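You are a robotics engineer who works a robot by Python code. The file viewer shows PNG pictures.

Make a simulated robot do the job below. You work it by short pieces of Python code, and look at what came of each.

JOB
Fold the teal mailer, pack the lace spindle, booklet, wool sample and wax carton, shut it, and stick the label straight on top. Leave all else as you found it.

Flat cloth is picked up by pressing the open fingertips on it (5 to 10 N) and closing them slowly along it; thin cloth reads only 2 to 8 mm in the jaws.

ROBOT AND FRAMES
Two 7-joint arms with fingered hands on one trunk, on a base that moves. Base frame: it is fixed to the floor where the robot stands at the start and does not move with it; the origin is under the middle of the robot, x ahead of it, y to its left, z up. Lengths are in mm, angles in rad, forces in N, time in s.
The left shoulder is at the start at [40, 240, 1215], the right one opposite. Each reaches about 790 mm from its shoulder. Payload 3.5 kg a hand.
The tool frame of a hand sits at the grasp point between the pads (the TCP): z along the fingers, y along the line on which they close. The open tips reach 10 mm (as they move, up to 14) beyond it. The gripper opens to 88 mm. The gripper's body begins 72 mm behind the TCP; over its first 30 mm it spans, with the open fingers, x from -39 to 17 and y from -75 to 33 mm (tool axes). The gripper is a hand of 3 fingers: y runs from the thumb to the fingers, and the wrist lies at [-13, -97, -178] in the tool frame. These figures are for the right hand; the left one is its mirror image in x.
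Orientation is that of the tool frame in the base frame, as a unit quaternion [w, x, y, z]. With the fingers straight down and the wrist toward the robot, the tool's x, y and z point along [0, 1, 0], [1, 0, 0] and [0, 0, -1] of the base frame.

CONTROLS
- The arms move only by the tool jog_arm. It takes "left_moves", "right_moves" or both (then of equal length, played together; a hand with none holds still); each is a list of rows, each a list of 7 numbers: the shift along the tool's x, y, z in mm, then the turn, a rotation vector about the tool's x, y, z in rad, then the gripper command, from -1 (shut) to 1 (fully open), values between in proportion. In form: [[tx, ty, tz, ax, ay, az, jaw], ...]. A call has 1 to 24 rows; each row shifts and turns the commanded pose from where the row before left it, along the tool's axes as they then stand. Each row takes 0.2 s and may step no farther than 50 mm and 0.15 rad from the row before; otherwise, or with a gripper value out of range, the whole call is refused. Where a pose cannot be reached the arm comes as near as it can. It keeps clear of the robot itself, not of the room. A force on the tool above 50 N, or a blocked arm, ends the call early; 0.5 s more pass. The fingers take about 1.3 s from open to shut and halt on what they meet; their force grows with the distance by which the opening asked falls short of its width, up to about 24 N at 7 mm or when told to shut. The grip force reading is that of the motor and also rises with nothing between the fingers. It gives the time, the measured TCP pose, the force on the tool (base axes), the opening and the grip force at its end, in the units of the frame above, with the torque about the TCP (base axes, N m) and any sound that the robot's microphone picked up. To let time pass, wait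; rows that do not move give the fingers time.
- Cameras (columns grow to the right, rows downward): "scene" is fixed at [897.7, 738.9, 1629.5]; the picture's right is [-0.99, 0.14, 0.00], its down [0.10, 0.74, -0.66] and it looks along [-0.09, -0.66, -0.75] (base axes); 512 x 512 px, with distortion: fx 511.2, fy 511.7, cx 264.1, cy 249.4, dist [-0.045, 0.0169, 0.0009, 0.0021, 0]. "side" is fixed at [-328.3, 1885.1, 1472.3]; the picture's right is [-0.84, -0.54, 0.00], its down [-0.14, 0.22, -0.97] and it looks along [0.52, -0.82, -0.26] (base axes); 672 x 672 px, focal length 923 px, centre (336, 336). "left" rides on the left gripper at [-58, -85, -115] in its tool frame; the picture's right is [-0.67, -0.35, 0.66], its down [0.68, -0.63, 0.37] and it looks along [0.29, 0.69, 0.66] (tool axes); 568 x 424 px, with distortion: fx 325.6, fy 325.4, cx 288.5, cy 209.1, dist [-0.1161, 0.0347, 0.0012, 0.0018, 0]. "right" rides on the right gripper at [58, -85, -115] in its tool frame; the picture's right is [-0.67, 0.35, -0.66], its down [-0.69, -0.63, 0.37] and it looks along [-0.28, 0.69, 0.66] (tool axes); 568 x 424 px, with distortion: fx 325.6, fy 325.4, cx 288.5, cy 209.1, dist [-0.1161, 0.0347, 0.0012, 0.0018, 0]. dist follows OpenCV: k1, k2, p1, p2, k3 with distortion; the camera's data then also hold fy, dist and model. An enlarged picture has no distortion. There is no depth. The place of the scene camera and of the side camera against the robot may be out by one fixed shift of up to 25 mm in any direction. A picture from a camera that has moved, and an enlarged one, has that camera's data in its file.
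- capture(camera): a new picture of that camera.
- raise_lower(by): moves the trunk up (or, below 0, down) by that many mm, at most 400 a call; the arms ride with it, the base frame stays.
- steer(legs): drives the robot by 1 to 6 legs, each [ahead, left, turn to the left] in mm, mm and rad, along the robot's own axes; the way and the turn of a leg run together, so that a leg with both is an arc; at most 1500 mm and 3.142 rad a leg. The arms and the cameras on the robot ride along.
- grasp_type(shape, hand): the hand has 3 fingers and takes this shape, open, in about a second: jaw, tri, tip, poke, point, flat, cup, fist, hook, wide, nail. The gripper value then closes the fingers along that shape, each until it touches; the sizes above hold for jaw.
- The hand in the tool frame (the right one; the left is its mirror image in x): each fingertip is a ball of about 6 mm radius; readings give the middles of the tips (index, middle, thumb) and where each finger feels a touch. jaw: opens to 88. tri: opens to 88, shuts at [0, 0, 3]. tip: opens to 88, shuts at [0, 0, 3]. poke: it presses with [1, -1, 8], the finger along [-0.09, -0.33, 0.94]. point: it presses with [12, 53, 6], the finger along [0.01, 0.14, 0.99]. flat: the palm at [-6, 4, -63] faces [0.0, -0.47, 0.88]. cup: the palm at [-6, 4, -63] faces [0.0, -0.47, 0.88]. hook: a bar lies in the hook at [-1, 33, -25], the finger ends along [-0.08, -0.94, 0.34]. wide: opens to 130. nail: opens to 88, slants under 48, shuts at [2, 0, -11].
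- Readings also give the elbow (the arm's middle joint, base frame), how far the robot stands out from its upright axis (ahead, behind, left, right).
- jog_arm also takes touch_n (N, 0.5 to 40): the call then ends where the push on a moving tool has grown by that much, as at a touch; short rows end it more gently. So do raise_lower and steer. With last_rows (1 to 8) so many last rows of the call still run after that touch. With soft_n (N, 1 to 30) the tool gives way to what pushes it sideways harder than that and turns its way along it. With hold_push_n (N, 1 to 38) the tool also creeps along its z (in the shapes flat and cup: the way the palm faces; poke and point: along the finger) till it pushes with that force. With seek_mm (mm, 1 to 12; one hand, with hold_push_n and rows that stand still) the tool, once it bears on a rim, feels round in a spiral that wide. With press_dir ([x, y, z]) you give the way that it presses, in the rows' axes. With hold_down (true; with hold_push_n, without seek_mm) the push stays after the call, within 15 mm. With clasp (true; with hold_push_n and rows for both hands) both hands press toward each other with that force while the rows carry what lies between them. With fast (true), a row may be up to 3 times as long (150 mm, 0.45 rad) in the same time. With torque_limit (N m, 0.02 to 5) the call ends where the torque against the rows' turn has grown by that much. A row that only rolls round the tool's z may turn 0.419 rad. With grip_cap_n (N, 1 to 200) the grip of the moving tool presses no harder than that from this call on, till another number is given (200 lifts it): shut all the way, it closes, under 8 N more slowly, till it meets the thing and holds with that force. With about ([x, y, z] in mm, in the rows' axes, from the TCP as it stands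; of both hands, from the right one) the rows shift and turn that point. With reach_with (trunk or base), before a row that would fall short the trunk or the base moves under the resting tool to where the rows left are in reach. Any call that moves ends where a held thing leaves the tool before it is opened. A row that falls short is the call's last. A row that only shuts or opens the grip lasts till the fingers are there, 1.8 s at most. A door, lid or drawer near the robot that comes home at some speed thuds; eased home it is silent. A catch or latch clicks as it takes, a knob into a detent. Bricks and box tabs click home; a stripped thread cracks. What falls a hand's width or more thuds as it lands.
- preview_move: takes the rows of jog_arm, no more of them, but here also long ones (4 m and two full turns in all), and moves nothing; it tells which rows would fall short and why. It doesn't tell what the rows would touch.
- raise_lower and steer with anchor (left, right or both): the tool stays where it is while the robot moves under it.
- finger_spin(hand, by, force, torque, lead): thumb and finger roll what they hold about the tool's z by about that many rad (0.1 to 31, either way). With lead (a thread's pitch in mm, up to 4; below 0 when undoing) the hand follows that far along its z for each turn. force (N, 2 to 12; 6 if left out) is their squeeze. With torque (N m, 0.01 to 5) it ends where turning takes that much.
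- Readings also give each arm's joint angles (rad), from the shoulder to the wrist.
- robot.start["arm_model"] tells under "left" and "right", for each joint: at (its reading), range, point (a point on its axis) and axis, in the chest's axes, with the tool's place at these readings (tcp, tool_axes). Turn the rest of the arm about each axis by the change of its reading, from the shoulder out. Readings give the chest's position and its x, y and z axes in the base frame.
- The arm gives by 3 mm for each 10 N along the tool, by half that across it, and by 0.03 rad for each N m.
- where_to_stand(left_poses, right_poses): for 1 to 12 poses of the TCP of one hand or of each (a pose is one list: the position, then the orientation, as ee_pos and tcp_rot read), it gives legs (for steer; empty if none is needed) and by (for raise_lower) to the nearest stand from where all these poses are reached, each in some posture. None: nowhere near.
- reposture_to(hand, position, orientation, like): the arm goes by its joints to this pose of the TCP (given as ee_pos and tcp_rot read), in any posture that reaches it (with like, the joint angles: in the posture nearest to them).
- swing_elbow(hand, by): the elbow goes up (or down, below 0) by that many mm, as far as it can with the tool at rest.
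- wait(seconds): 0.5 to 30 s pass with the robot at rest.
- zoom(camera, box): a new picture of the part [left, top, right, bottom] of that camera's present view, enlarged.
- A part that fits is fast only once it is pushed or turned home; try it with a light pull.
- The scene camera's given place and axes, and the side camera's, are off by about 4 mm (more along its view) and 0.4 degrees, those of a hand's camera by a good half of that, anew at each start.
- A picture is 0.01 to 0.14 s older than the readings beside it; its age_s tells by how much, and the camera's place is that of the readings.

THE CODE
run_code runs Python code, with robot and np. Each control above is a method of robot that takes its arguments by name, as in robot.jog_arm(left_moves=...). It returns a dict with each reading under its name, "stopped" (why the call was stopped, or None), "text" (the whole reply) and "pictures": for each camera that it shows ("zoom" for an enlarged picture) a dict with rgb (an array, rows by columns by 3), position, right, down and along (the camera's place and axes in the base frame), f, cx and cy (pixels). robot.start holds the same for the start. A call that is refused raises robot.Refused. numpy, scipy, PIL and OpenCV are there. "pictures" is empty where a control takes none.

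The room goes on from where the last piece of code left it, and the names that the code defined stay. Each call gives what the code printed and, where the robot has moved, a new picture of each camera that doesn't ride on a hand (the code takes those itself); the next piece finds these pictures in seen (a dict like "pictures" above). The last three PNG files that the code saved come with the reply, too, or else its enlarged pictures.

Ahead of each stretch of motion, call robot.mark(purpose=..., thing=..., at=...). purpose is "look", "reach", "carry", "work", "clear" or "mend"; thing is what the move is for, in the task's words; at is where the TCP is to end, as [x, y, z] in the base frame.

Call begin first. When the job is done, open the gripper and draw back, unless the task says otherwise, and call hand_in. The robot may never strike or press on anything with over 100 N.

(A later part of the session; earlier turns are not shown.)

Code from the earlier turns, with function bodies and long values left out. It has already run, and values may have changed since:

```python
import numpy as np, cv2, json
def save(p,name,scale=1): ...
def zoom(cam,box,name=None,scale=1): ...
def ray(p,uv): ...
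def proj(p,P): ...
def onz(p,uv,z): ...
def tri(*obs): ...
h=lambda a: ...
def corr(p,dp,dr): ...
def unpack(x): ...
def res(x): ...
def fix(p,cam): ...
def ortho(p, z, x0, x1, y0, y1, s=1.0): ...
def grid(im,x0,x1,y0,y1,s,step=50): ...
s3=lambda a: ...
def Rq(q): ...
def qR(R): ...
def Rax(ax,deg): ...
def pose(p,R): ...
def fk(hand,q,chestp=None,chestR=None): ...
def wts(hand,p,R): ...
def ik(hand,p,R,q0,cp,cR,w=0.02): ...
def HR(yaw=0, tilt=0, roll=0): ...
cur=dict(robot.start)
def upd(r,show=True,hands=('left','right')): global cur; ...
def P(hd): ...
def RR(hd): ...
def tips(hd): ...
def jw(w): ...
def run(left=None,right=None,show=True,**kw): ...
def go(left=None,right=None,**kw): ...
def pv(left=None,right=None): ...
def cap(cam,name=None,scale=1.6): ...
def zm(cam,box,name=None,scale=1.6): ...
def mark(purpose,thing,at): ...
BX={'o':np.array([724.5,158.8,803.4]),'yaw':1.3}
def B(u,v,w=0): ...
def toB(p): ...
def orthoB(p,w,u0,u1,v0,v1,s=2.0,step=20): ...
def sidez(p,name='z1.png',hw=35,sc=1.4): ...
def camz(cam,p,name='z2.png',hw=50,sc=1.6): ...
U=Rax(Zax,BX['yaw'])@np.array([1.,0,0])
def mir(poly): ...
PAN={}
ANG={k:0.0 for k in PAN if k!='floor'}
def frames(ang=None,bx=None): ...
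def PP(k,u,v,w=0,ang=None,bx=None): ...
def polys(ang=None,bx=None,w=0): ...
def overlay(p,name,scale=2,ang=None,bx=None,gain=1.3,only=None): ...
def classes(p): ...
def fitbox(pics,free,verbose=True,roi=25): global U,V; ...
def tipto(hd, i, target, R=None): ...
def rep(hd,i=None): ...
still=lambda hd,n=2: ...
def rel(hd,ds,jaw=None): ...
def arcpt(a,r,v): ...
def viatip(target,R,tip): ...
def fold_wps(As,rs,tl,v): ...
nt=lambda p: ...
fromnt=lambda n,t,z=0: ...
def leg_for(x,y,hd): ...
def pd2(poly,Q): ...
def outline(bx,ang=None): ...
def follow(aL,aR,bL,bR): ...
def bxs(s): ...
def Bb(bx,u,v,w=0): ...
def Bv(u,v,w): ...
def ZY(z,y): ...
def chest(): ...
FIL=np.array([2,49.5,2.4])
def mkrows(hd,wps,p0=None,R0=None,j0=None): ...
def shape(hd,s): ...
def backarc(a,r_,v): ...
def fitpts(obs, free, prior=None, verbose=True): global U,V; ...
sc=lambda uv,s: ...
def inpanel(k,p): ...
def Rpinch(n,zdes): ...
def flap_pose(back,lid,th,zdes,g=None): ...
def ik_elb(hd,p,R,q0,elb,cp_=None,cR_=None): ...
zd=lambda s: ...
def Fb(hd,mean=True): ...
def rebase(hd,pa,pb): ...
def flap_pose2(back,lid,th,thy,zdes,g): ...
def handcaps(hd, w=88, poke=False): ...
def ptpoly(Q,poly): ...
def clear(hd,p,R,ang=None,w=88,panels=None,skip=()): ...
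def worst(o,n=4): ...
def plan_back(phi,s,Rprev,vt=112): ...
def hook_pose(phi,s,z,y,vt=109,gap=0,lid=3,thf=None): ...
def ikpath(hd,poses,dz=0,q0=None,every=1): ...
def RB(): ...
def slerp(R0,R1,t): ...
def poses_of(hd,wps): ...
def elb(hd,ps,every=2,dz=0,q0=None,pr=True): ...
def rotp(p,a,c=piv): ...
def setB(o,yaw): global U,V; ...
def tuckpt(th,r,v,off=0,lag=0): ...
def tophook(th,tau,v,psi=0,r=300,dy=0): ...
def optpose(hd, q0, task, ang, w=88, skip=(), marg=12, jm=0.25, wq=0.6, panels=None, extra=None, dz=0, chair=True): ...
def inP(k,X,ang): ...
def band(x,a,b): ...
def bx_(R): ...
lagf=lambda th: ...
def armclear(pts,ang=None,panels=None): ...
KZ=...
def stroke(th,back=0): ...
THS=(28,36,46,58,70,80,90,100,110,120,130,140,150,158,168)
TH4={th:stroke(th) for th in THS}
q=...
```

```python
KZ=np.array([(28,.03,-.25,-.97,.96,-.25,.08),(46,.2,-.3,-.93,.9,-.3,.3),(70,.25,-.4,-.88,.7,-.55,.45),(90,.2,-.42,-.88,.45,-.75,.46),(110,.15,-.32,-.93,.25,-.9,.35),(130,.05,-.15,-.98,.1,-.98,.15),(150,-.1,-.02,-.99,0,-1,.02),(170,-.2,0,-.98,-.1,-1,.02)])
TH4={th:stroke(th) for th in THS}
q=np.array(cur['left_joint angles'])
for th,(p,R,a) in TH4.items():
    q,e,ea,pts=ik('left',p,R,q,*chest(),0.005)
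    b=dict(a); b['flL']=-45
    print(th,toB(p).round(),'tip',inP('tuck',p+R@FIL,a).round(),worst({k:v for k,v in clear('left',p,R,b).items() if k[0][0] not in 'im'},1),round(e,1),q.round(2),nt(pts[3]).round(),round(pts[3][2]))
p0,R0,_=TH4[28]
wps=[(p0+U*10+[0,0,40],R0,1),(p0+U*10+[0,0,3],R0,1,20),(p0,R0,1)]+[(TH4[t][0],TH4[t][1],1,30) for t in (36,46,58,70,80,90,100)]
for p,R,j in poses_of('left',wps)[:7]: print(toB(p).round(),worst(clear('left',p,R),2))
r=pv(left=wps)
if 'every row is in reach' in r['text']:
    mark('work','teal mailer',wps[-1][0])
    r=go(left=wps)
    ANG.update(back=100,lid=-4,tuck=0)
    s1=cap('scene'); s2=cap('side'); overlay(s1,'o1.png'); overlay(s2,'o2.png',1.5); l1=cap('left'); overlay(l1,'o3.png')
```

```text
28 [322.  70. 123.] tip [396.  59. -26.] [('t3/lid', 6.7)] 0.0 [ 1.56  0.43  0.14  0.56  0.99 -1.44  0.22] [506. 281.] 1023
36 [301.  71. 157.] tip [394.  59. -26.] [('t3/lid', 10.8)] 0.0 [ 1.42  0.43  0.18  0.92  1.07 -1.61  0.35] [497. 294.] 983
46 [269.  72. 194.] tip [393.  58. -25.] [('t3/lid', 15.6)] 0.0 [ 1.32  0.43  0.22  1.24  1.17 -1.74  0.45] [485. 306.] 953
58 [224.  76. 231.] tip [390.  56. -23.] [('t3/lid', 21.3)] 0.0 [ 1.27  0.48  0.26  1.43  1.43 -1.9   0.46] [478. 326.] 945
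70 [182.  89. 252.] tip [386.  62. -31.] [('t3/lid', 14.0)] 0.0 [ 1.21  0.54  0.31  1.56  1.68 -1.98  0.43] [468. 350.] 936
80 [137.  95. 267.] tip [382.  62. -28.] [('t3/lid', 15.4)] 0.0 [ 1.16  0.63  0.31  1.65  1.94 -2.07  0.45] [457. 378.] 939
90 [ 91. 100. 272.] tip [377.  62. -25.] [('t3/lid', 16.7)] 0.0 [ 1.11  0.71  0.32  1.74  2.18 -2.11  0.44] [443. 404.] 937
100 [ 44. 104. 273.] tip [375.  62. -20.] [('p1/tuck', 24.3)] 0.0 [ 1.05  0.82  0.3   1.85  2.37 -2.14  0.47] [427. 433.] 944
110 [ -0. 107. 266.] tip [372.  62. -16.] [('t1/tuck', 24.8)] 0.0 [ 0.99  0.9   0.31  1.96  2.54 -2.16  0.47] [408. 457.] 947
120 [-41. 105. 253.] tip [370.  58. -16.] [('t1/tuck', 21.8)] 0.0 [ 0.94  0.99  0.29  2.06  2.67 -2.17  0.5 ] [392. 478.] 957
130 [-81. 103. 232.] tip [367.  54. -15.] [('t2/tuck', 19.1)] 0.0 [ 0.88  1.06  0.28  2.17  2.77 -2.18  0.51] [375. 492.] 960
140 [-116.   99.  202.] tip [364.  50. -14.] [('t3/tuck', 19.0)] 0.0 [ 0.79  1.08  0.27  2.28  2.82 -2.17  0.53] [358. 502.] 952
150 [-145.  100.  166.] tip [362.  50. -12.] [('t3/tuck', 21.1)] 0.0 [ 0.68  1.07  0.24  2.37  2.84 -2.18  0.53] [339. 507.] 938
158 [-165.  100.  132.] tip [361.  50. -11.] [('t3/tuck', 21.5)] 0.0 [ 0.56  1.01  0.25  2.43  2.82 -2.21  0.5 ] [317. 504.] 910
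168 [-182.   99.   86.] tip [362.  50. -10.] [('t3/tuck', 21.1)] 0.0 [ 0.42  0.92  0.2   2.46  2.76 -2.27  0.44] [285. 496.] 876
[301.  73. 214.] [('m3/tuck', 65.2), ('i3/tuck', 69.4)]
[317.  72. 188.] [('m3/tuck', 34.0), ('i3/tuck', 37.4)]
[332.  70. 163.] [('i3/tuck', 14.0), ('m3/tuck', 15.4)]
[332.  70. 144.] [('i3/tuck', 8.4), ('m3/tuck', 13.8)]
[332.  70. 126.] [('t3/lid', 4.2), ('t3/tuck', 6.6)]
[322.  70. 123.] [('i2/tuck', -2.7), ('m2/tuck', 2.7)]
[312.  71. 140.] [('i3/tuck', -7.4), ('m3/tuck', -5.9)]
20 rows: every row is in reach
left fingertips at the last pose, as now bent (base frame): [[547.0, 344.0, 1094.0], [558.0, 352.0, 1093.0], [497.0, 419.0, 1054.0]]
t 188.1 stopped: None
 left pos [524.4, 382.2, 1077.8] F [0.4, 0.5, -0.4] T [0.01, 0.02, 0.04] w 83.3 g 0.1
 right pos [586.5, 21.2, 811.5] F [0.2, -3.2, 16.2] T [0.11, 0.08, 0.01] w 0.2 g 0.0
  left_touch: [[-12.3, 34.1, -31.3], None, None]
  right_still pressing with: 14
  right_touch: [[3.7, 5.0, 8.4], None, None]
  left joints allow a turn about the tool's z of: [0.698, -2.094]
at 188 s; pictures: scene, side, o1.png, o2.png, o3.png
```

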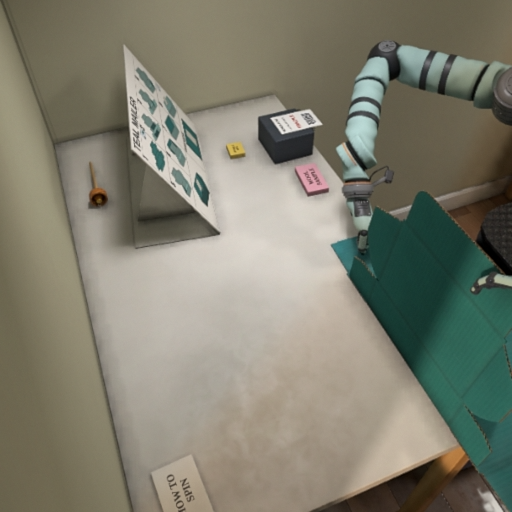

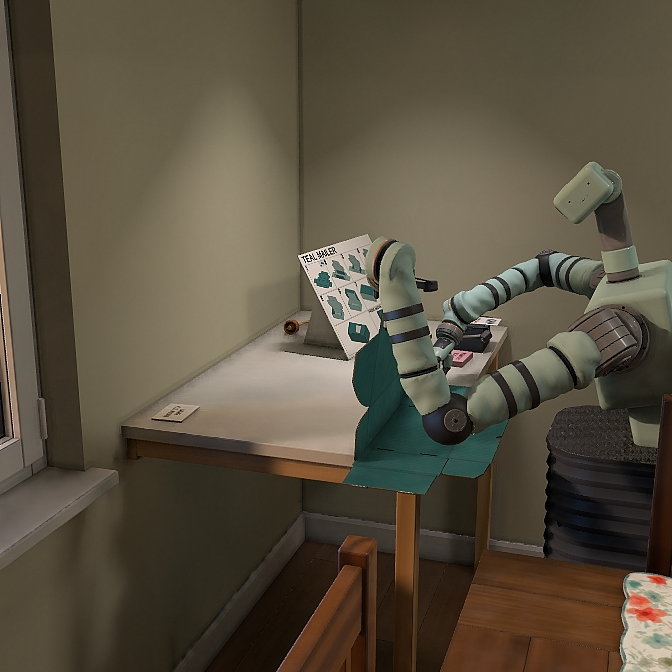

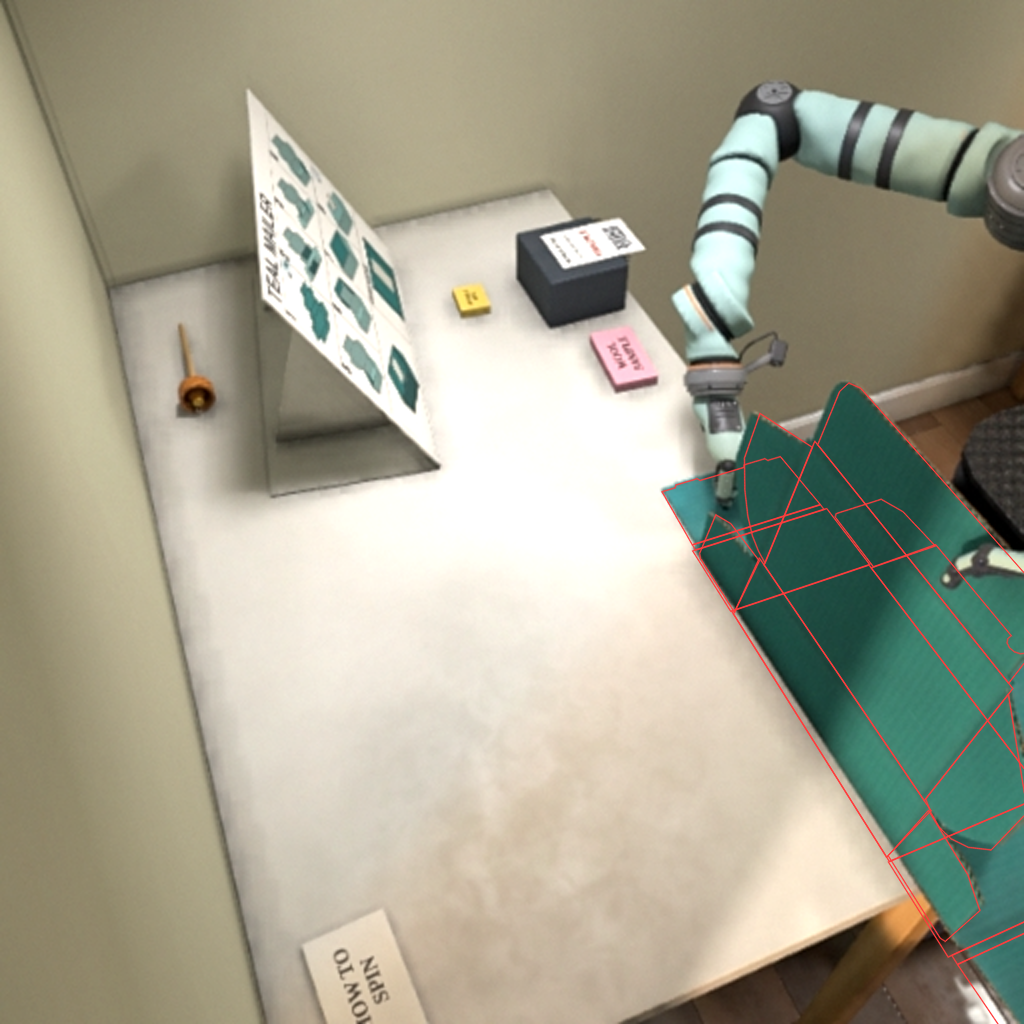

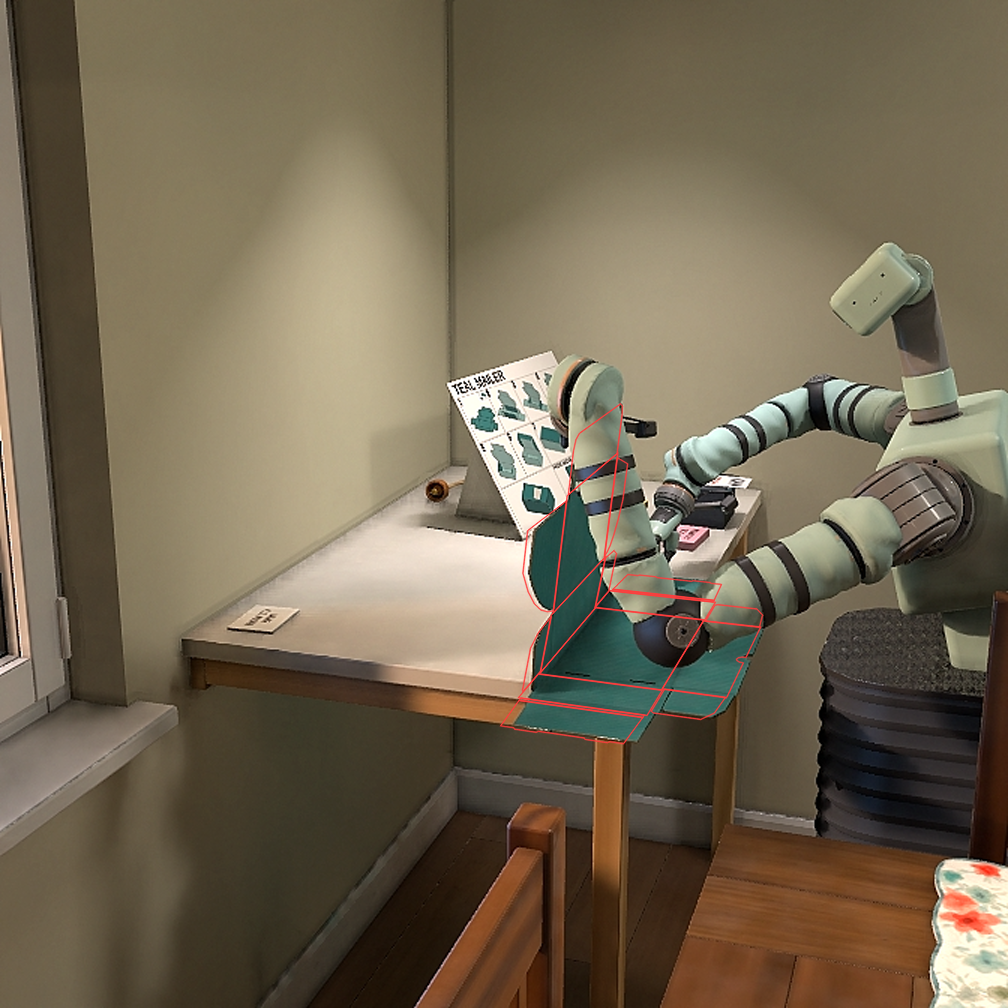

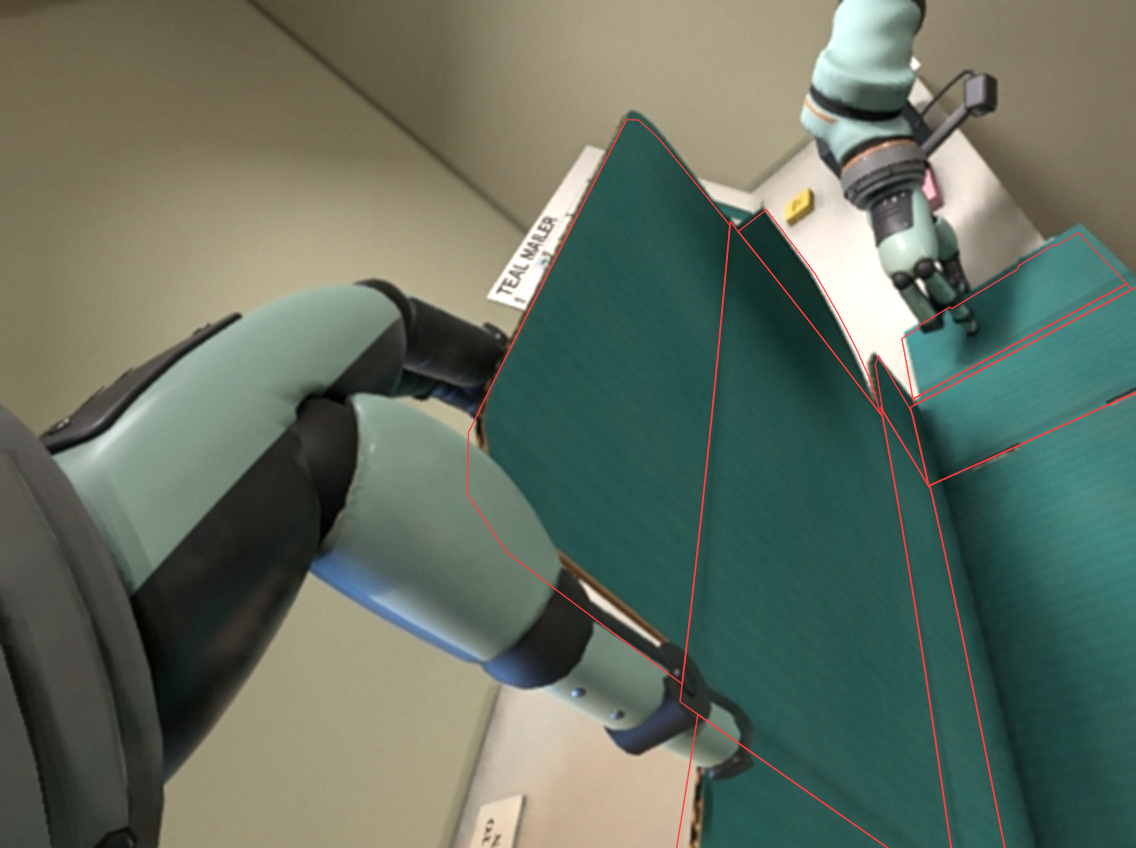

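```python
r1=cap('right','right_now.png',2)
z=sidez(B(0,280,0),'z1.png',hw=60,sc=1.4)
```

```text
at 188 s; pictures: right_now.png, z1.png
```

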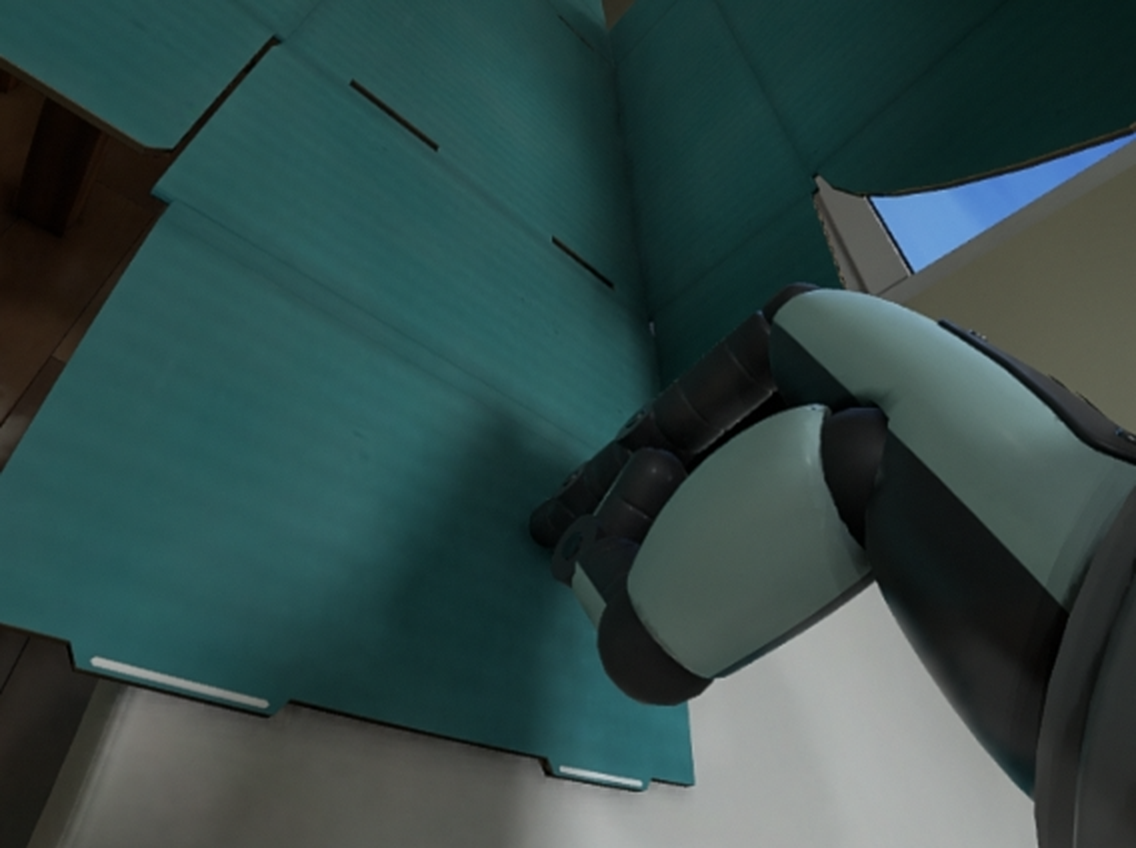

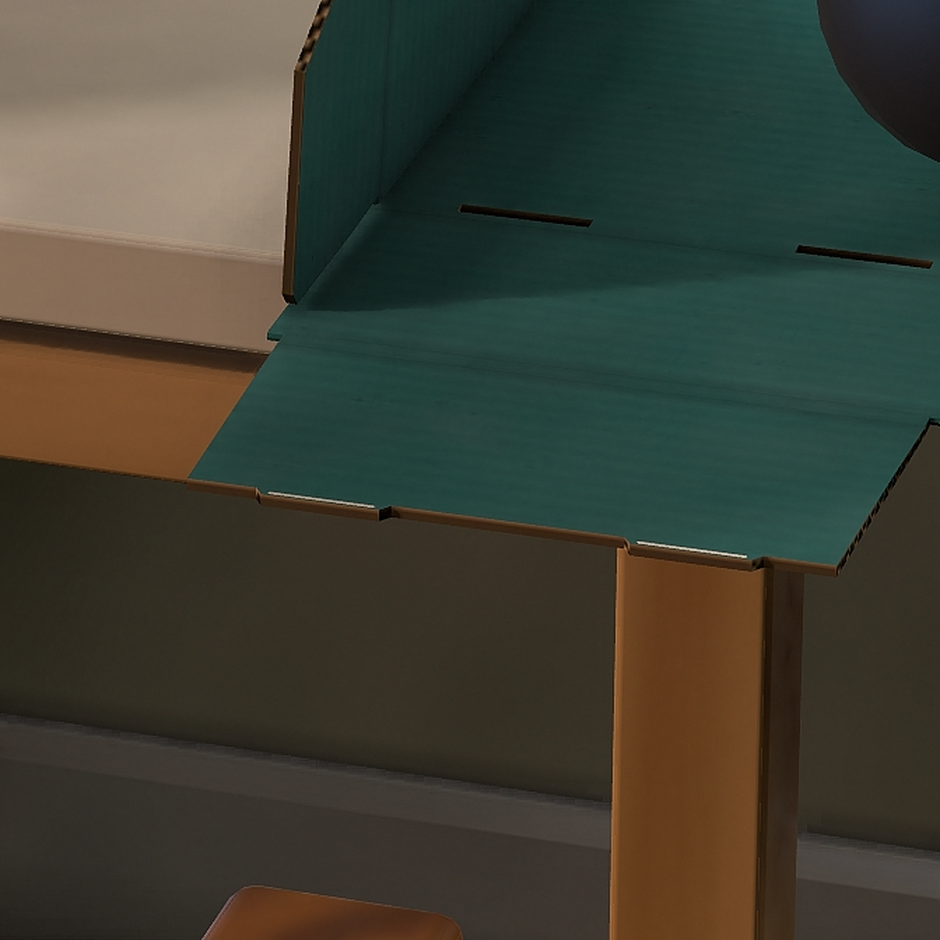

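```python
obs=[(z,sc((189,480),1.4),'iL',(75.5,309.5,0)),(z,sc((838,566),1.4),'iL',(-75.5,309.5,0)),(z,sc((461,208),1.4),'floor',(60,131.5,0)),(z,sc((931,263),1.4),'floor',(-60,131.5,0)),
(r1,sc((351,83),2),'floor',(-60,-131.5,0)),(r1,sc((612,286),2),'floor',(60,-131.5,0)),(r1,sc((693,784),2),'iR',(75.5,-309.5,0)),
(z,sc((298,68),1.4),'ebL',(146.5,212,-1.5)),(r1,sc((817,176),2),'back',(165,-136,0)),(s1,sc((758,413),2),'flR',(292,-201,-1.5))]
fitpts(obs,['x','y','yaw','back','lid'])
def stroke2(th):
    k=[np.interp(th,KZ[:,0],KZ[:,i]) for i in range(1,7)]; R=ZY(RB()@k[:3],RB()@k[3:])
    a=dict(ANG); a.update(back=th,lid=-lagf(th),tuck=0)
    v=np.interp(th,[110,140,170],[60,48,48]); r=np.interp(th,[100,120,150,170],[293,286,268,258])
    nrm=-frames(a)['tuck'][0][:,2]
    p=tuckpt(th,r,v,36,lagf(th))-R@FIL
    for it in range(200):
        c=clear('left',p,R,a,panels=['tuck']); m=min(v_ for k_,v_ in c.items() if k_[0][0] in 'im')
        if m<0.2: break
        p=p-nrm*m*0.7
    return p,R,a
TH5={th:stroke2(th) for th in (110,120,130,140,150,158,166,172)}
q=np.array(cur['left_joint angles']); print(q,nt(cur['left_elbow']),cur['left_elbow'])
for th,(p,R,a) in TH5.items():
    q,e,ea,pts=ik('left',p,R,q,*chest(),0.005)
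    b=dict(a); b['flL']=-45
    print(th,toB(p).round(),'tip',inP('tuck',p+R@FIL,a).round(),worst({k:v for k,v in clear('left',p,R,b).items() if k[0][0] not in 'im'},1),round(e,1),q.round(2),nt(pts[3]).round(),round(pts[3][2]),worst(armclear(pts,a),1),worst(clear('right',P('right'),RR('right'),a,0,panels=['flR','ebR']),1))
wps=[(p,R,1,28) for p,R,a in TH5.values()]
pv(left=wps);
```

```text
fit [497.88 268.37 803.4 ] 15.21 {'back': np.float64(93.6), 'lid': np.float64(4.9), 'flL': np.float64(-21.0)} res [2.  2.  1.9 2.1 2.3 2.5 1.6 2.9 6.2 0.5]
[ 1.09  0.75  0.36  1.85  2.41 -2.29  0.56] [436.47 416.47] [316.5, 513.6, 937.3]
110 [ -0. 105. 265.] tip [371.  60. -16.] [('t1/tuck', 22.8)] 0.0 [ 1.    0.83  0.36  2.01  2.55 -2.27  0.6 ] [414. 443.] 936 [('wrist/tuck', 66.3)] [('m1/ebR', 27.0)]
120 [-41. 103. 251.] tip [368.  56. -16.] [('t1/tuck', 19.1)] 0.0 [ 0.96  0.92  0.33  2.11  2.68 -2.26  0.63] [399. 465.] 944 [('wrist/tuck', 66.9)] [('m1/ebR', 22.3)]
130 [-78. 101. 228.] tip [362.  52. -15.] [('t2/tuck', 17.1)] 0.0 [ 0.89  0.98  0.3   2.22  2.77 -2.26  0.64] [383. 479.] 945 [('wrist/tuck', 70.6)] [('m1/ebR', 20.3)]
140 [-110.   97.  196.] tip [355.  48. -14.] [('t3/tuck', 17.1)] 0.0 [ 0.81  0.99  0.28  2.32  2.82 -2.26  0.66] [367. 487.] 934 [('wrist/tuck', 78.0)] [('i1/ebR', 17.1)]
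150 [-136.   98.  159.] tip [349.  48. -12.] [('t3/tuck', 19.2)] 0.0 [ 0.71  0.98  0.24  2.39  2.83 -2.27  0.66] [348. 491.] 918 [('wrist/tuck', 90.9)] [('i1/ebR', 18.9)]
158 [-150.   98.  125.] tip [345.  48. -11.] [('t3/tuck', 19.6)] 0.0 [ 0.59  0.92  0.23  2.43  2.81 -2.3   0.62] [326. 487.] 890 [('fore/flL', 85.3)] [('i2/ebR', 21.8)]
166 [-160.   98.   89.] tip [341.  48. -10.] [('t3/flL', 17.3)] 0.0 [ 0.49  0.85  0.19  2.44  2.76 -2.36  0.56] [302. 479.] 863 [('fore/flL', 76.0)] [('i2/ebR', 24.5)]
172 [-165.   97.   62.] tip [339.  48.  -9.] [('t3/flL', 13.5)] 0.0 [ 0.41  0.79  0.16  2.44  2.72 -2.4   0.52] [282. 470.] 844 [('fore/flL', 70.7)] [('i2/ebR', 26.8)]
16 rows: every row is in reach
left fingertips at the last pose, as now bent (base frame): [[317.0, 267.0, 864.0], [330.0, 272.0, 859.0], [305.0, 368.0, 860.0]]
at 188 s; pictures: scene, side
```

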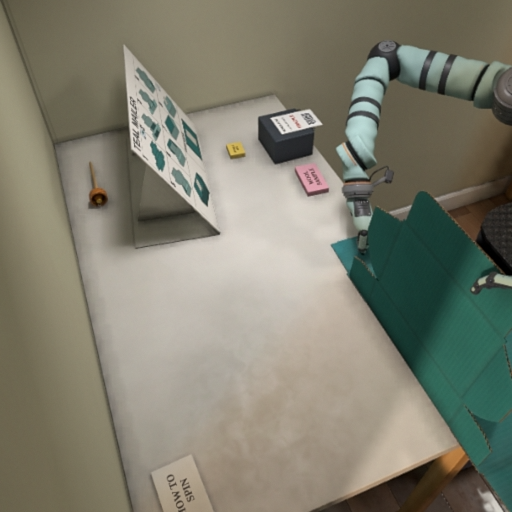

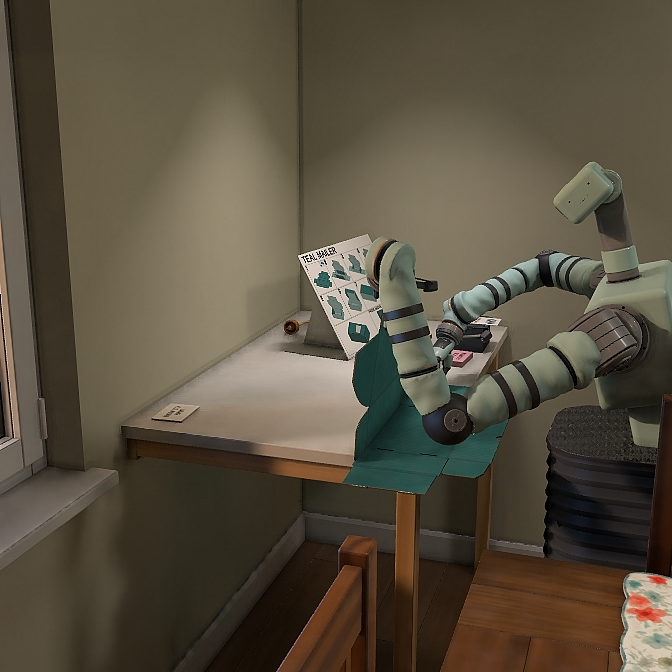

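```python
mark('work','teal mailer',wps[-1][0])
r=run(right=still('right',2),hold_push_n=24,hold_down=True)
r=go(left=wps)
ANG.update(back=165,lid=4,tuck=0)
s1=cap('scene'); s2=cap('side'); overlay(s1,'o1.png'); z=sidez(B(-40,150,40),'z1.png',hw=110,sc=1.4); overlay(z,'o2.png',1.5); r1=cap('right'); overlay(r1,'o3.png')
```

```text
t 189.0 stopped: None
 left pos [524.1, 384.4, 1077.8] F [1.4, 0.4, 0.5] T [0.02, 0.07, 0.03] w 82.5 g 0.1
 right pos [585.9, 19.4, 810.8] F [-2.8, -3.0, 23.7] T [0.18, 0.07, 0.06] w 0.2 g 0.0
  left_mean force: [0.45, -0.19, 0.09]
  left_touch: [[-12.7, 32.8, -31.4], None, None]
  right_mean force: [-1.26, -2.93, 21.17]
  right_still pressing with: 24
  right_touch: [[4.8, 7.4, 9.0], None, None]
  right joints allow a turn about the tool's z of: [0.175, -4.189]
t 192.6 stopped: None
 left pos [314.4, 318.0, 863.1] F [1.1, -0.3, 0.9] T [-0.08, -0.04, 0.04] w 86.4 g 0.0
 right pos [586.0, 19.5, 810.8] F [-0.2, -3.6, 25.8] T [0.19, 0.12, 0.04] w 0.2 g 0.0
  left_touch: [None, [13.5, 53.0, 8.4], None]
  right_still pressing with: 24
  right_touch: [[4.1, 7.1, 9.2], None, None]
  left joints allow a turn about the tool's z of: [0.698, -0.175]
at 193 s; pictures: scene, side, z1.png, o2.png, o3.png
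```

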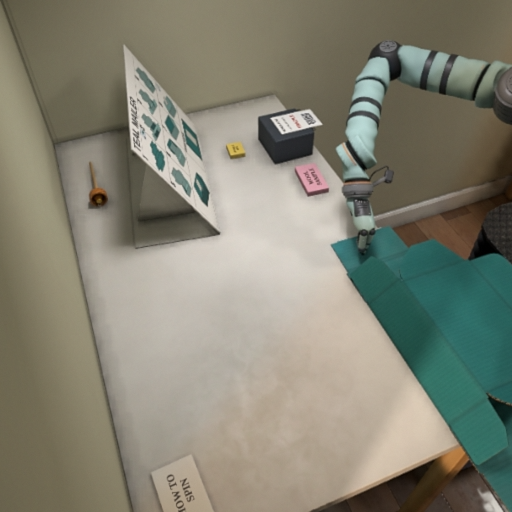

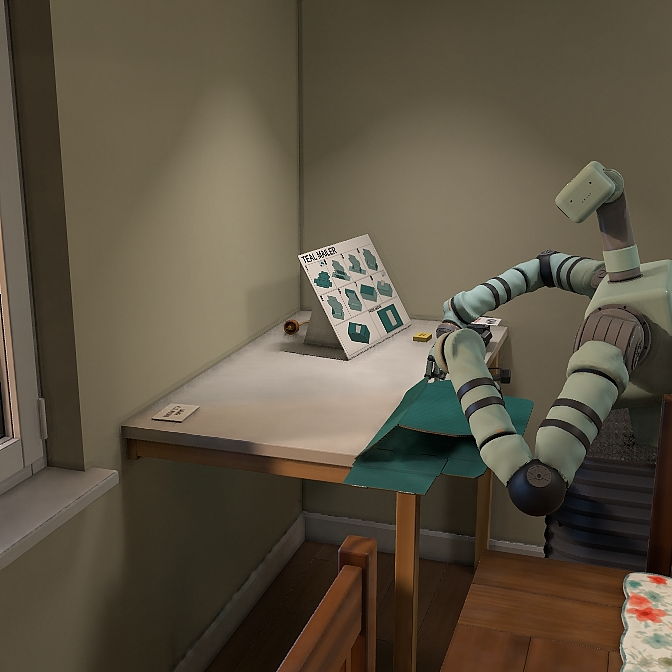

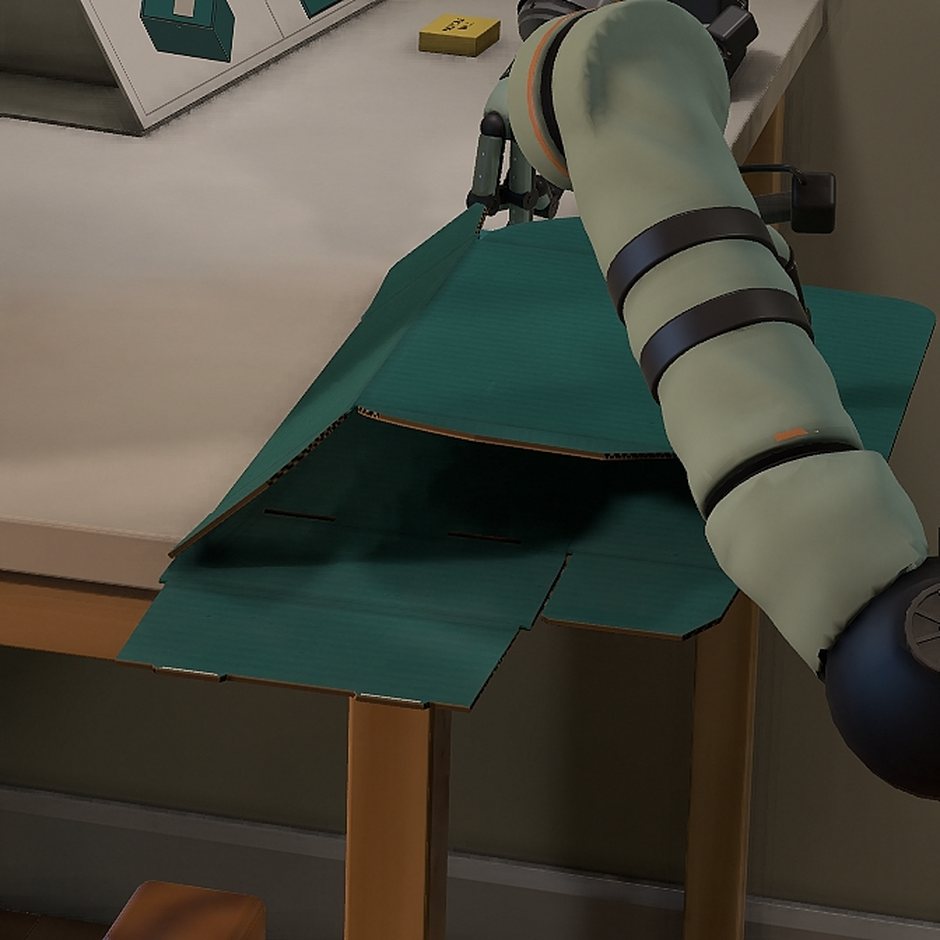

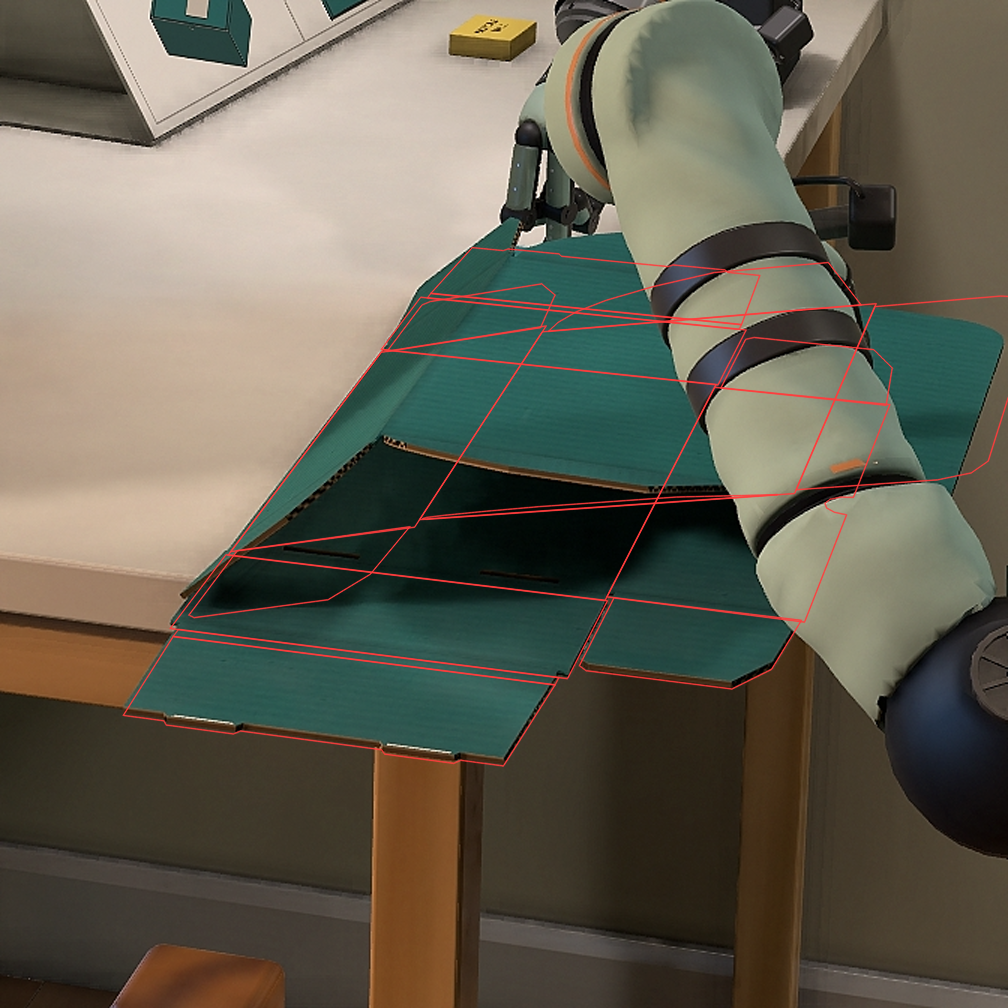

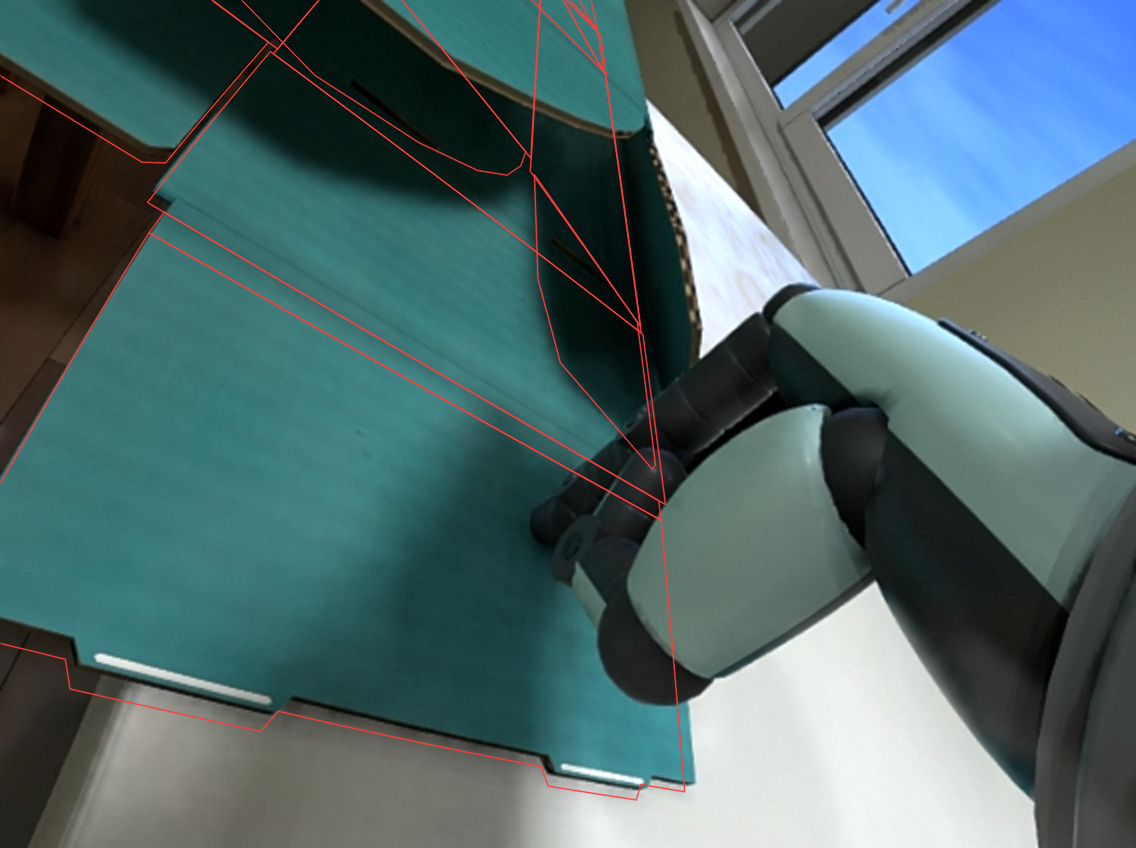

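```python
ANG.update(back=122,lid=62)
fitpts([(z,sc((360,410),1.4),'back',(165,132,-1.5)),(z,sc((607,457),1.4),'flL',(236,201,-1.5)),(z,sc((483,206),1.4),'ebR',(158.5,-188,-1.5)),(r1,sc((648,128),2),'back',(165,-136,-1.5)),(z,sc((935,318),1.4),'tuck',(400,-110,-1.5))],['back','lid','flL'])
print([inP('tuck',t,ANG).round(1) for t in tips('left')],[toB(t).round() for t in tips('left')])
Rp=ZY(RB()@[-0.02,-0.1,-0.99],RB()@[-0.1,-0.99,0.1])
path=[(-110,12,64),(-50,0,60),(-12,0,48),(4,0,34),(8,0,23)]
wps=[(B(*x)-Rp@FIL,Rp,1,25 if i<3 else 10) for i,x in enumerate(path)]
elb('left',poses_of('left',wps),3)
r=pv(left=wps)
mark('work','teal mailer',wps[-1][0])
r=go(left=wps)
r=run(left=still('left',3))
z=sidez(B(-40,150,40),None,hw=110,sc=1.4); ANG.update(back=168,lid=15); overlay(z,'o2.png',1.5); r1=cap('right'); overlay(r1,'o3.png')
```

```text
fit [497.88 268.37 803.4 ] 15.21 {'back': np.float64(143.0), 'lid': np.float64(40.0), 'flL': np.float64(-23.7)} res [ 7.2 50.2 12.   9.5  8.6]
[array([353.2,  47.6, -22.6]), array([339.5,  44.4, -17.9]), array([337.9, 147.1, -19.6])] [array([-174.,   48.,   60.]), array([-160.,   44.,   56.]), array([-159.,  147.,   58.])]
[-145.   84.   60.] err 0.0 0.0 [ 0.43  0.83  0.1   2.41  2.55 -2.23  0.33] elb n,t,z 288 474 854 sw 266
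[-87.  57.  60.] err 0.0 0.0 [ 0.56  0.68  0.06  2.28  2.41 -2.27  0.25] elb n,t,z 322 433 835 sw 298
[-28.  49.  51.] err 0.0 0.0 [ 0.68  0.62  0.01  2.05  2.35 -2.32  0.16] elb n,t,z 355 407 838 sw 354
[ 2. 49. 36.] err 0.0 0.0 [ 0.72  0.56  0.01  1.92  2.3  -2.36  0.08] elb n,t,z 365 390 835 sw 385
[11. 49. 20.] err 0.0 0.0 [ 0.71  0.52  0.02  1.87  2.26 -2.37  0.03] elb n,t,z 364 380 829 sw 396
13 rows: every row is in reach
left fingertips at the last pose, as now bent (base frame): [[498.0, 269.0, 826.0], [512.0, 269.0, 825.0], [486.0, 368.0, 816.0]]
t 195.9 stopped: stopped in row 13 (left hand): the force on the tool passed its limit at 52 N (the readings are from after the stop); the commanded pose is now the measured one
 left pos [488.9, 315.8, 847.9] F [-17.6, -3.2, 18.6] T [0.26, 0.02, 0.32] w 79.9 g 0.0
 right pos [588.8, 19.8, 811.9] F [0.2, 2.0, 4.8] T [0.07, 0.03, -0.03] w 0.2 g 0.2
  left_touch: [None, [13.0, 51.5, 7.7], [2.8, -54.6, 5.7]]
  right_touch: [[3.0, 8.2, 9.2], None, None]
  left joints allow a turn about the tool's z of: [1.047, -1.745]
  stops so far: 1, the hardest at 52 N
  stopped in row 13 (left hand): the force on the tool passed its limit at 52 N (the readings are from after the stop); the commanded pose is now the measured one
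t 203.1 stopped: None
 left pos [488.4, 314.8, 854.3] F [-0.8, 0.5, 5.2] T [0.21, 0.06, 0.05] w 77.2 g 0.1
 right pos [590.0, 20.4, 811.2] F [-1.5, -0.8, 7.7] T [0.04, 0.06, 0.01] w 0.2 g 0.1
  left_mean force: [0.3, -0.01, 4.12]
  left_touch: [None, None, [3.4, -49.7, 7.0]]
  right_mean force: [-1.98, 0.15, 7.39]
  right_touch: [[3.5, 6.4, 9.0], None, None]
  left joints allow a turn about the tool's z of: [0.873, -2.094]
  stops so far: 1, the hardest at 52 N
at 205 s; hardest force stop 52 N; pictures: scene, side, o2.png, o3.png
```

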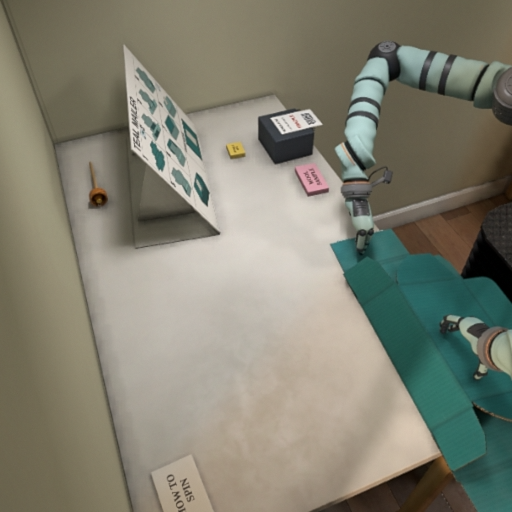

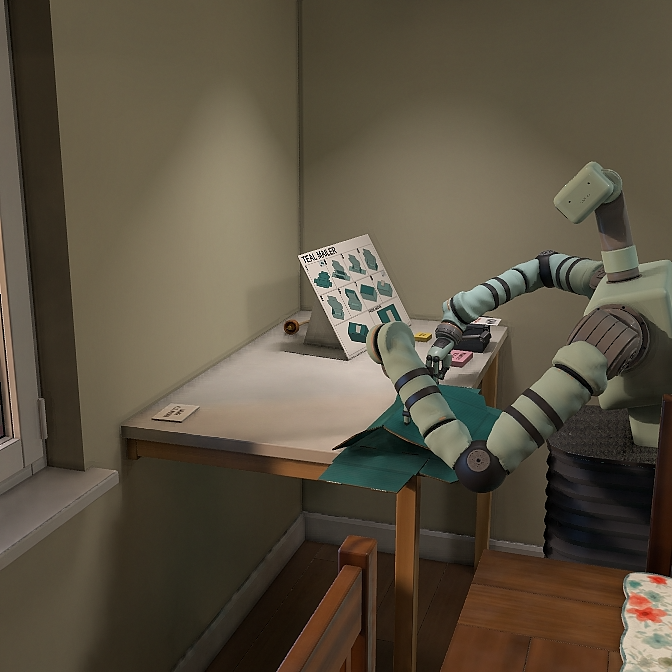

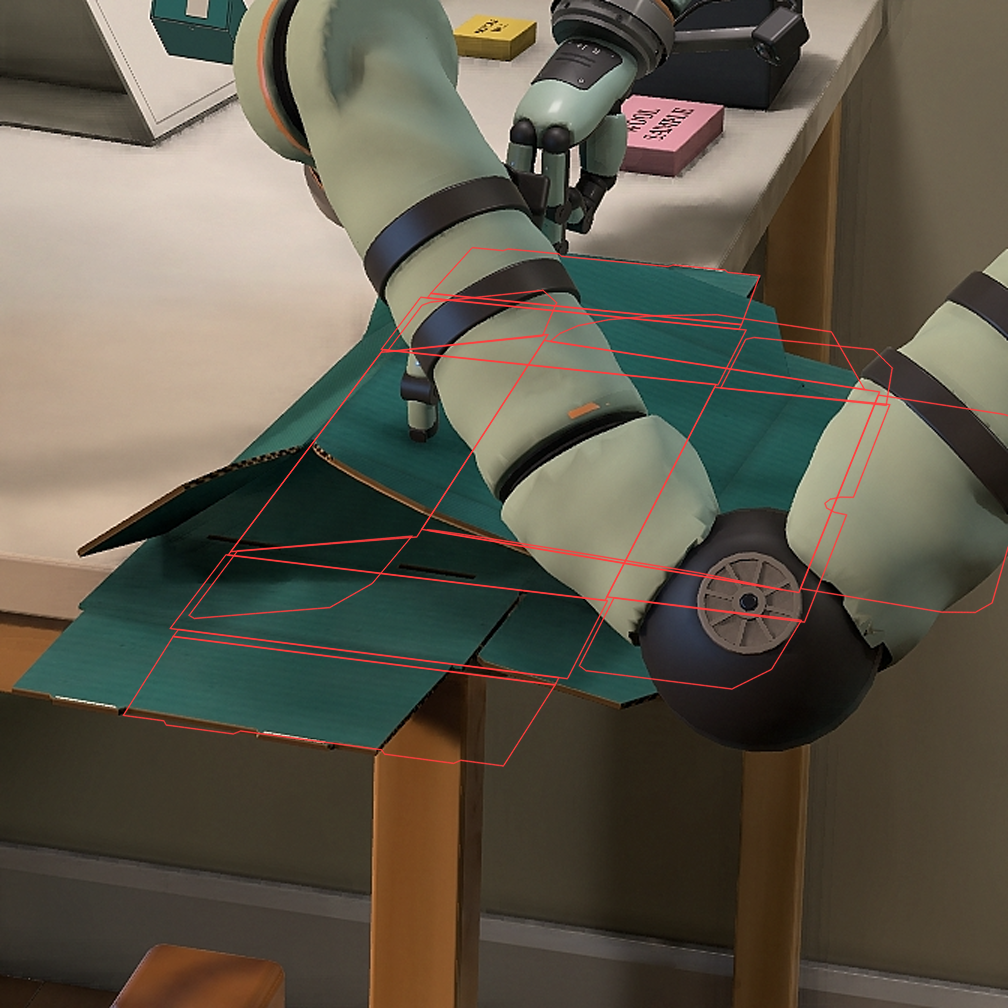

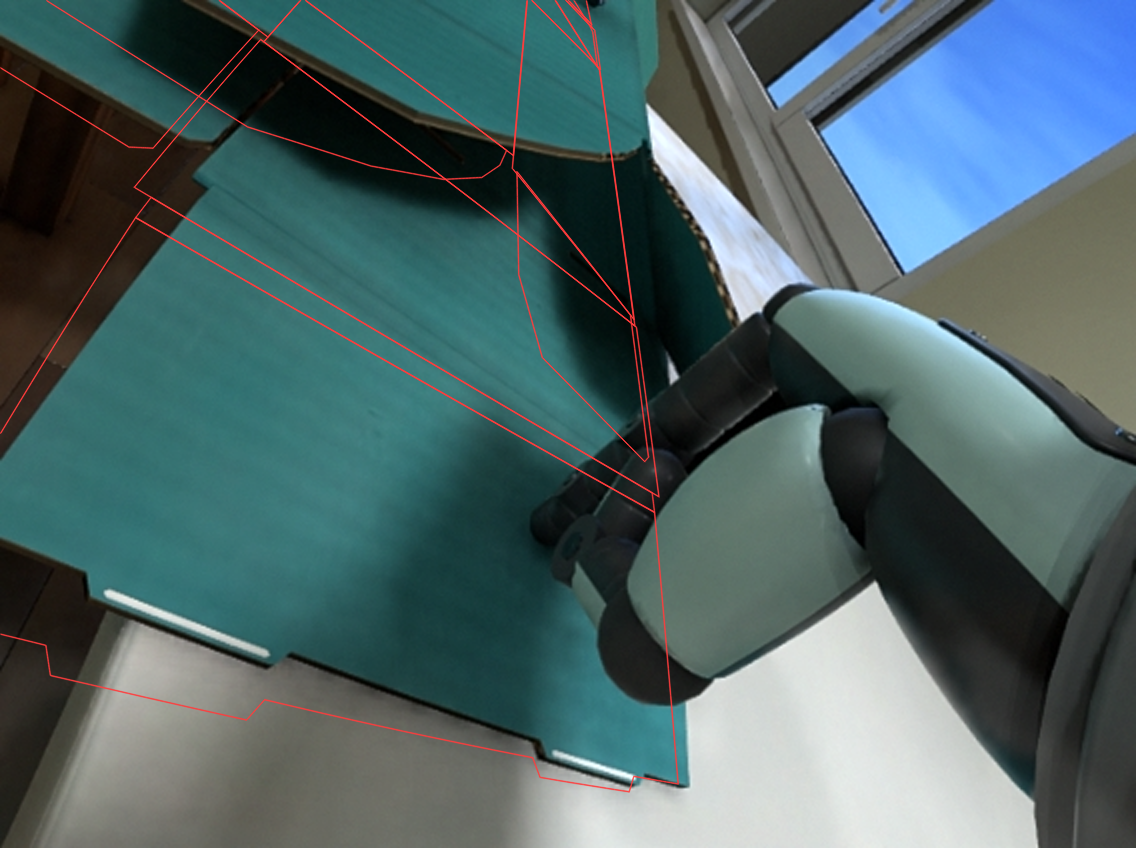

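```python
z=sidez(B(0,170,20),'z1.png',hw=85,sc=1.5)
l1=cap('left','left_now.png',2)
z2=zm('scene',[312,210,512,512],'z2.png',1.8)
```

```text
at 209 s; pictures: z1.png, left_now.png, z2.png
```

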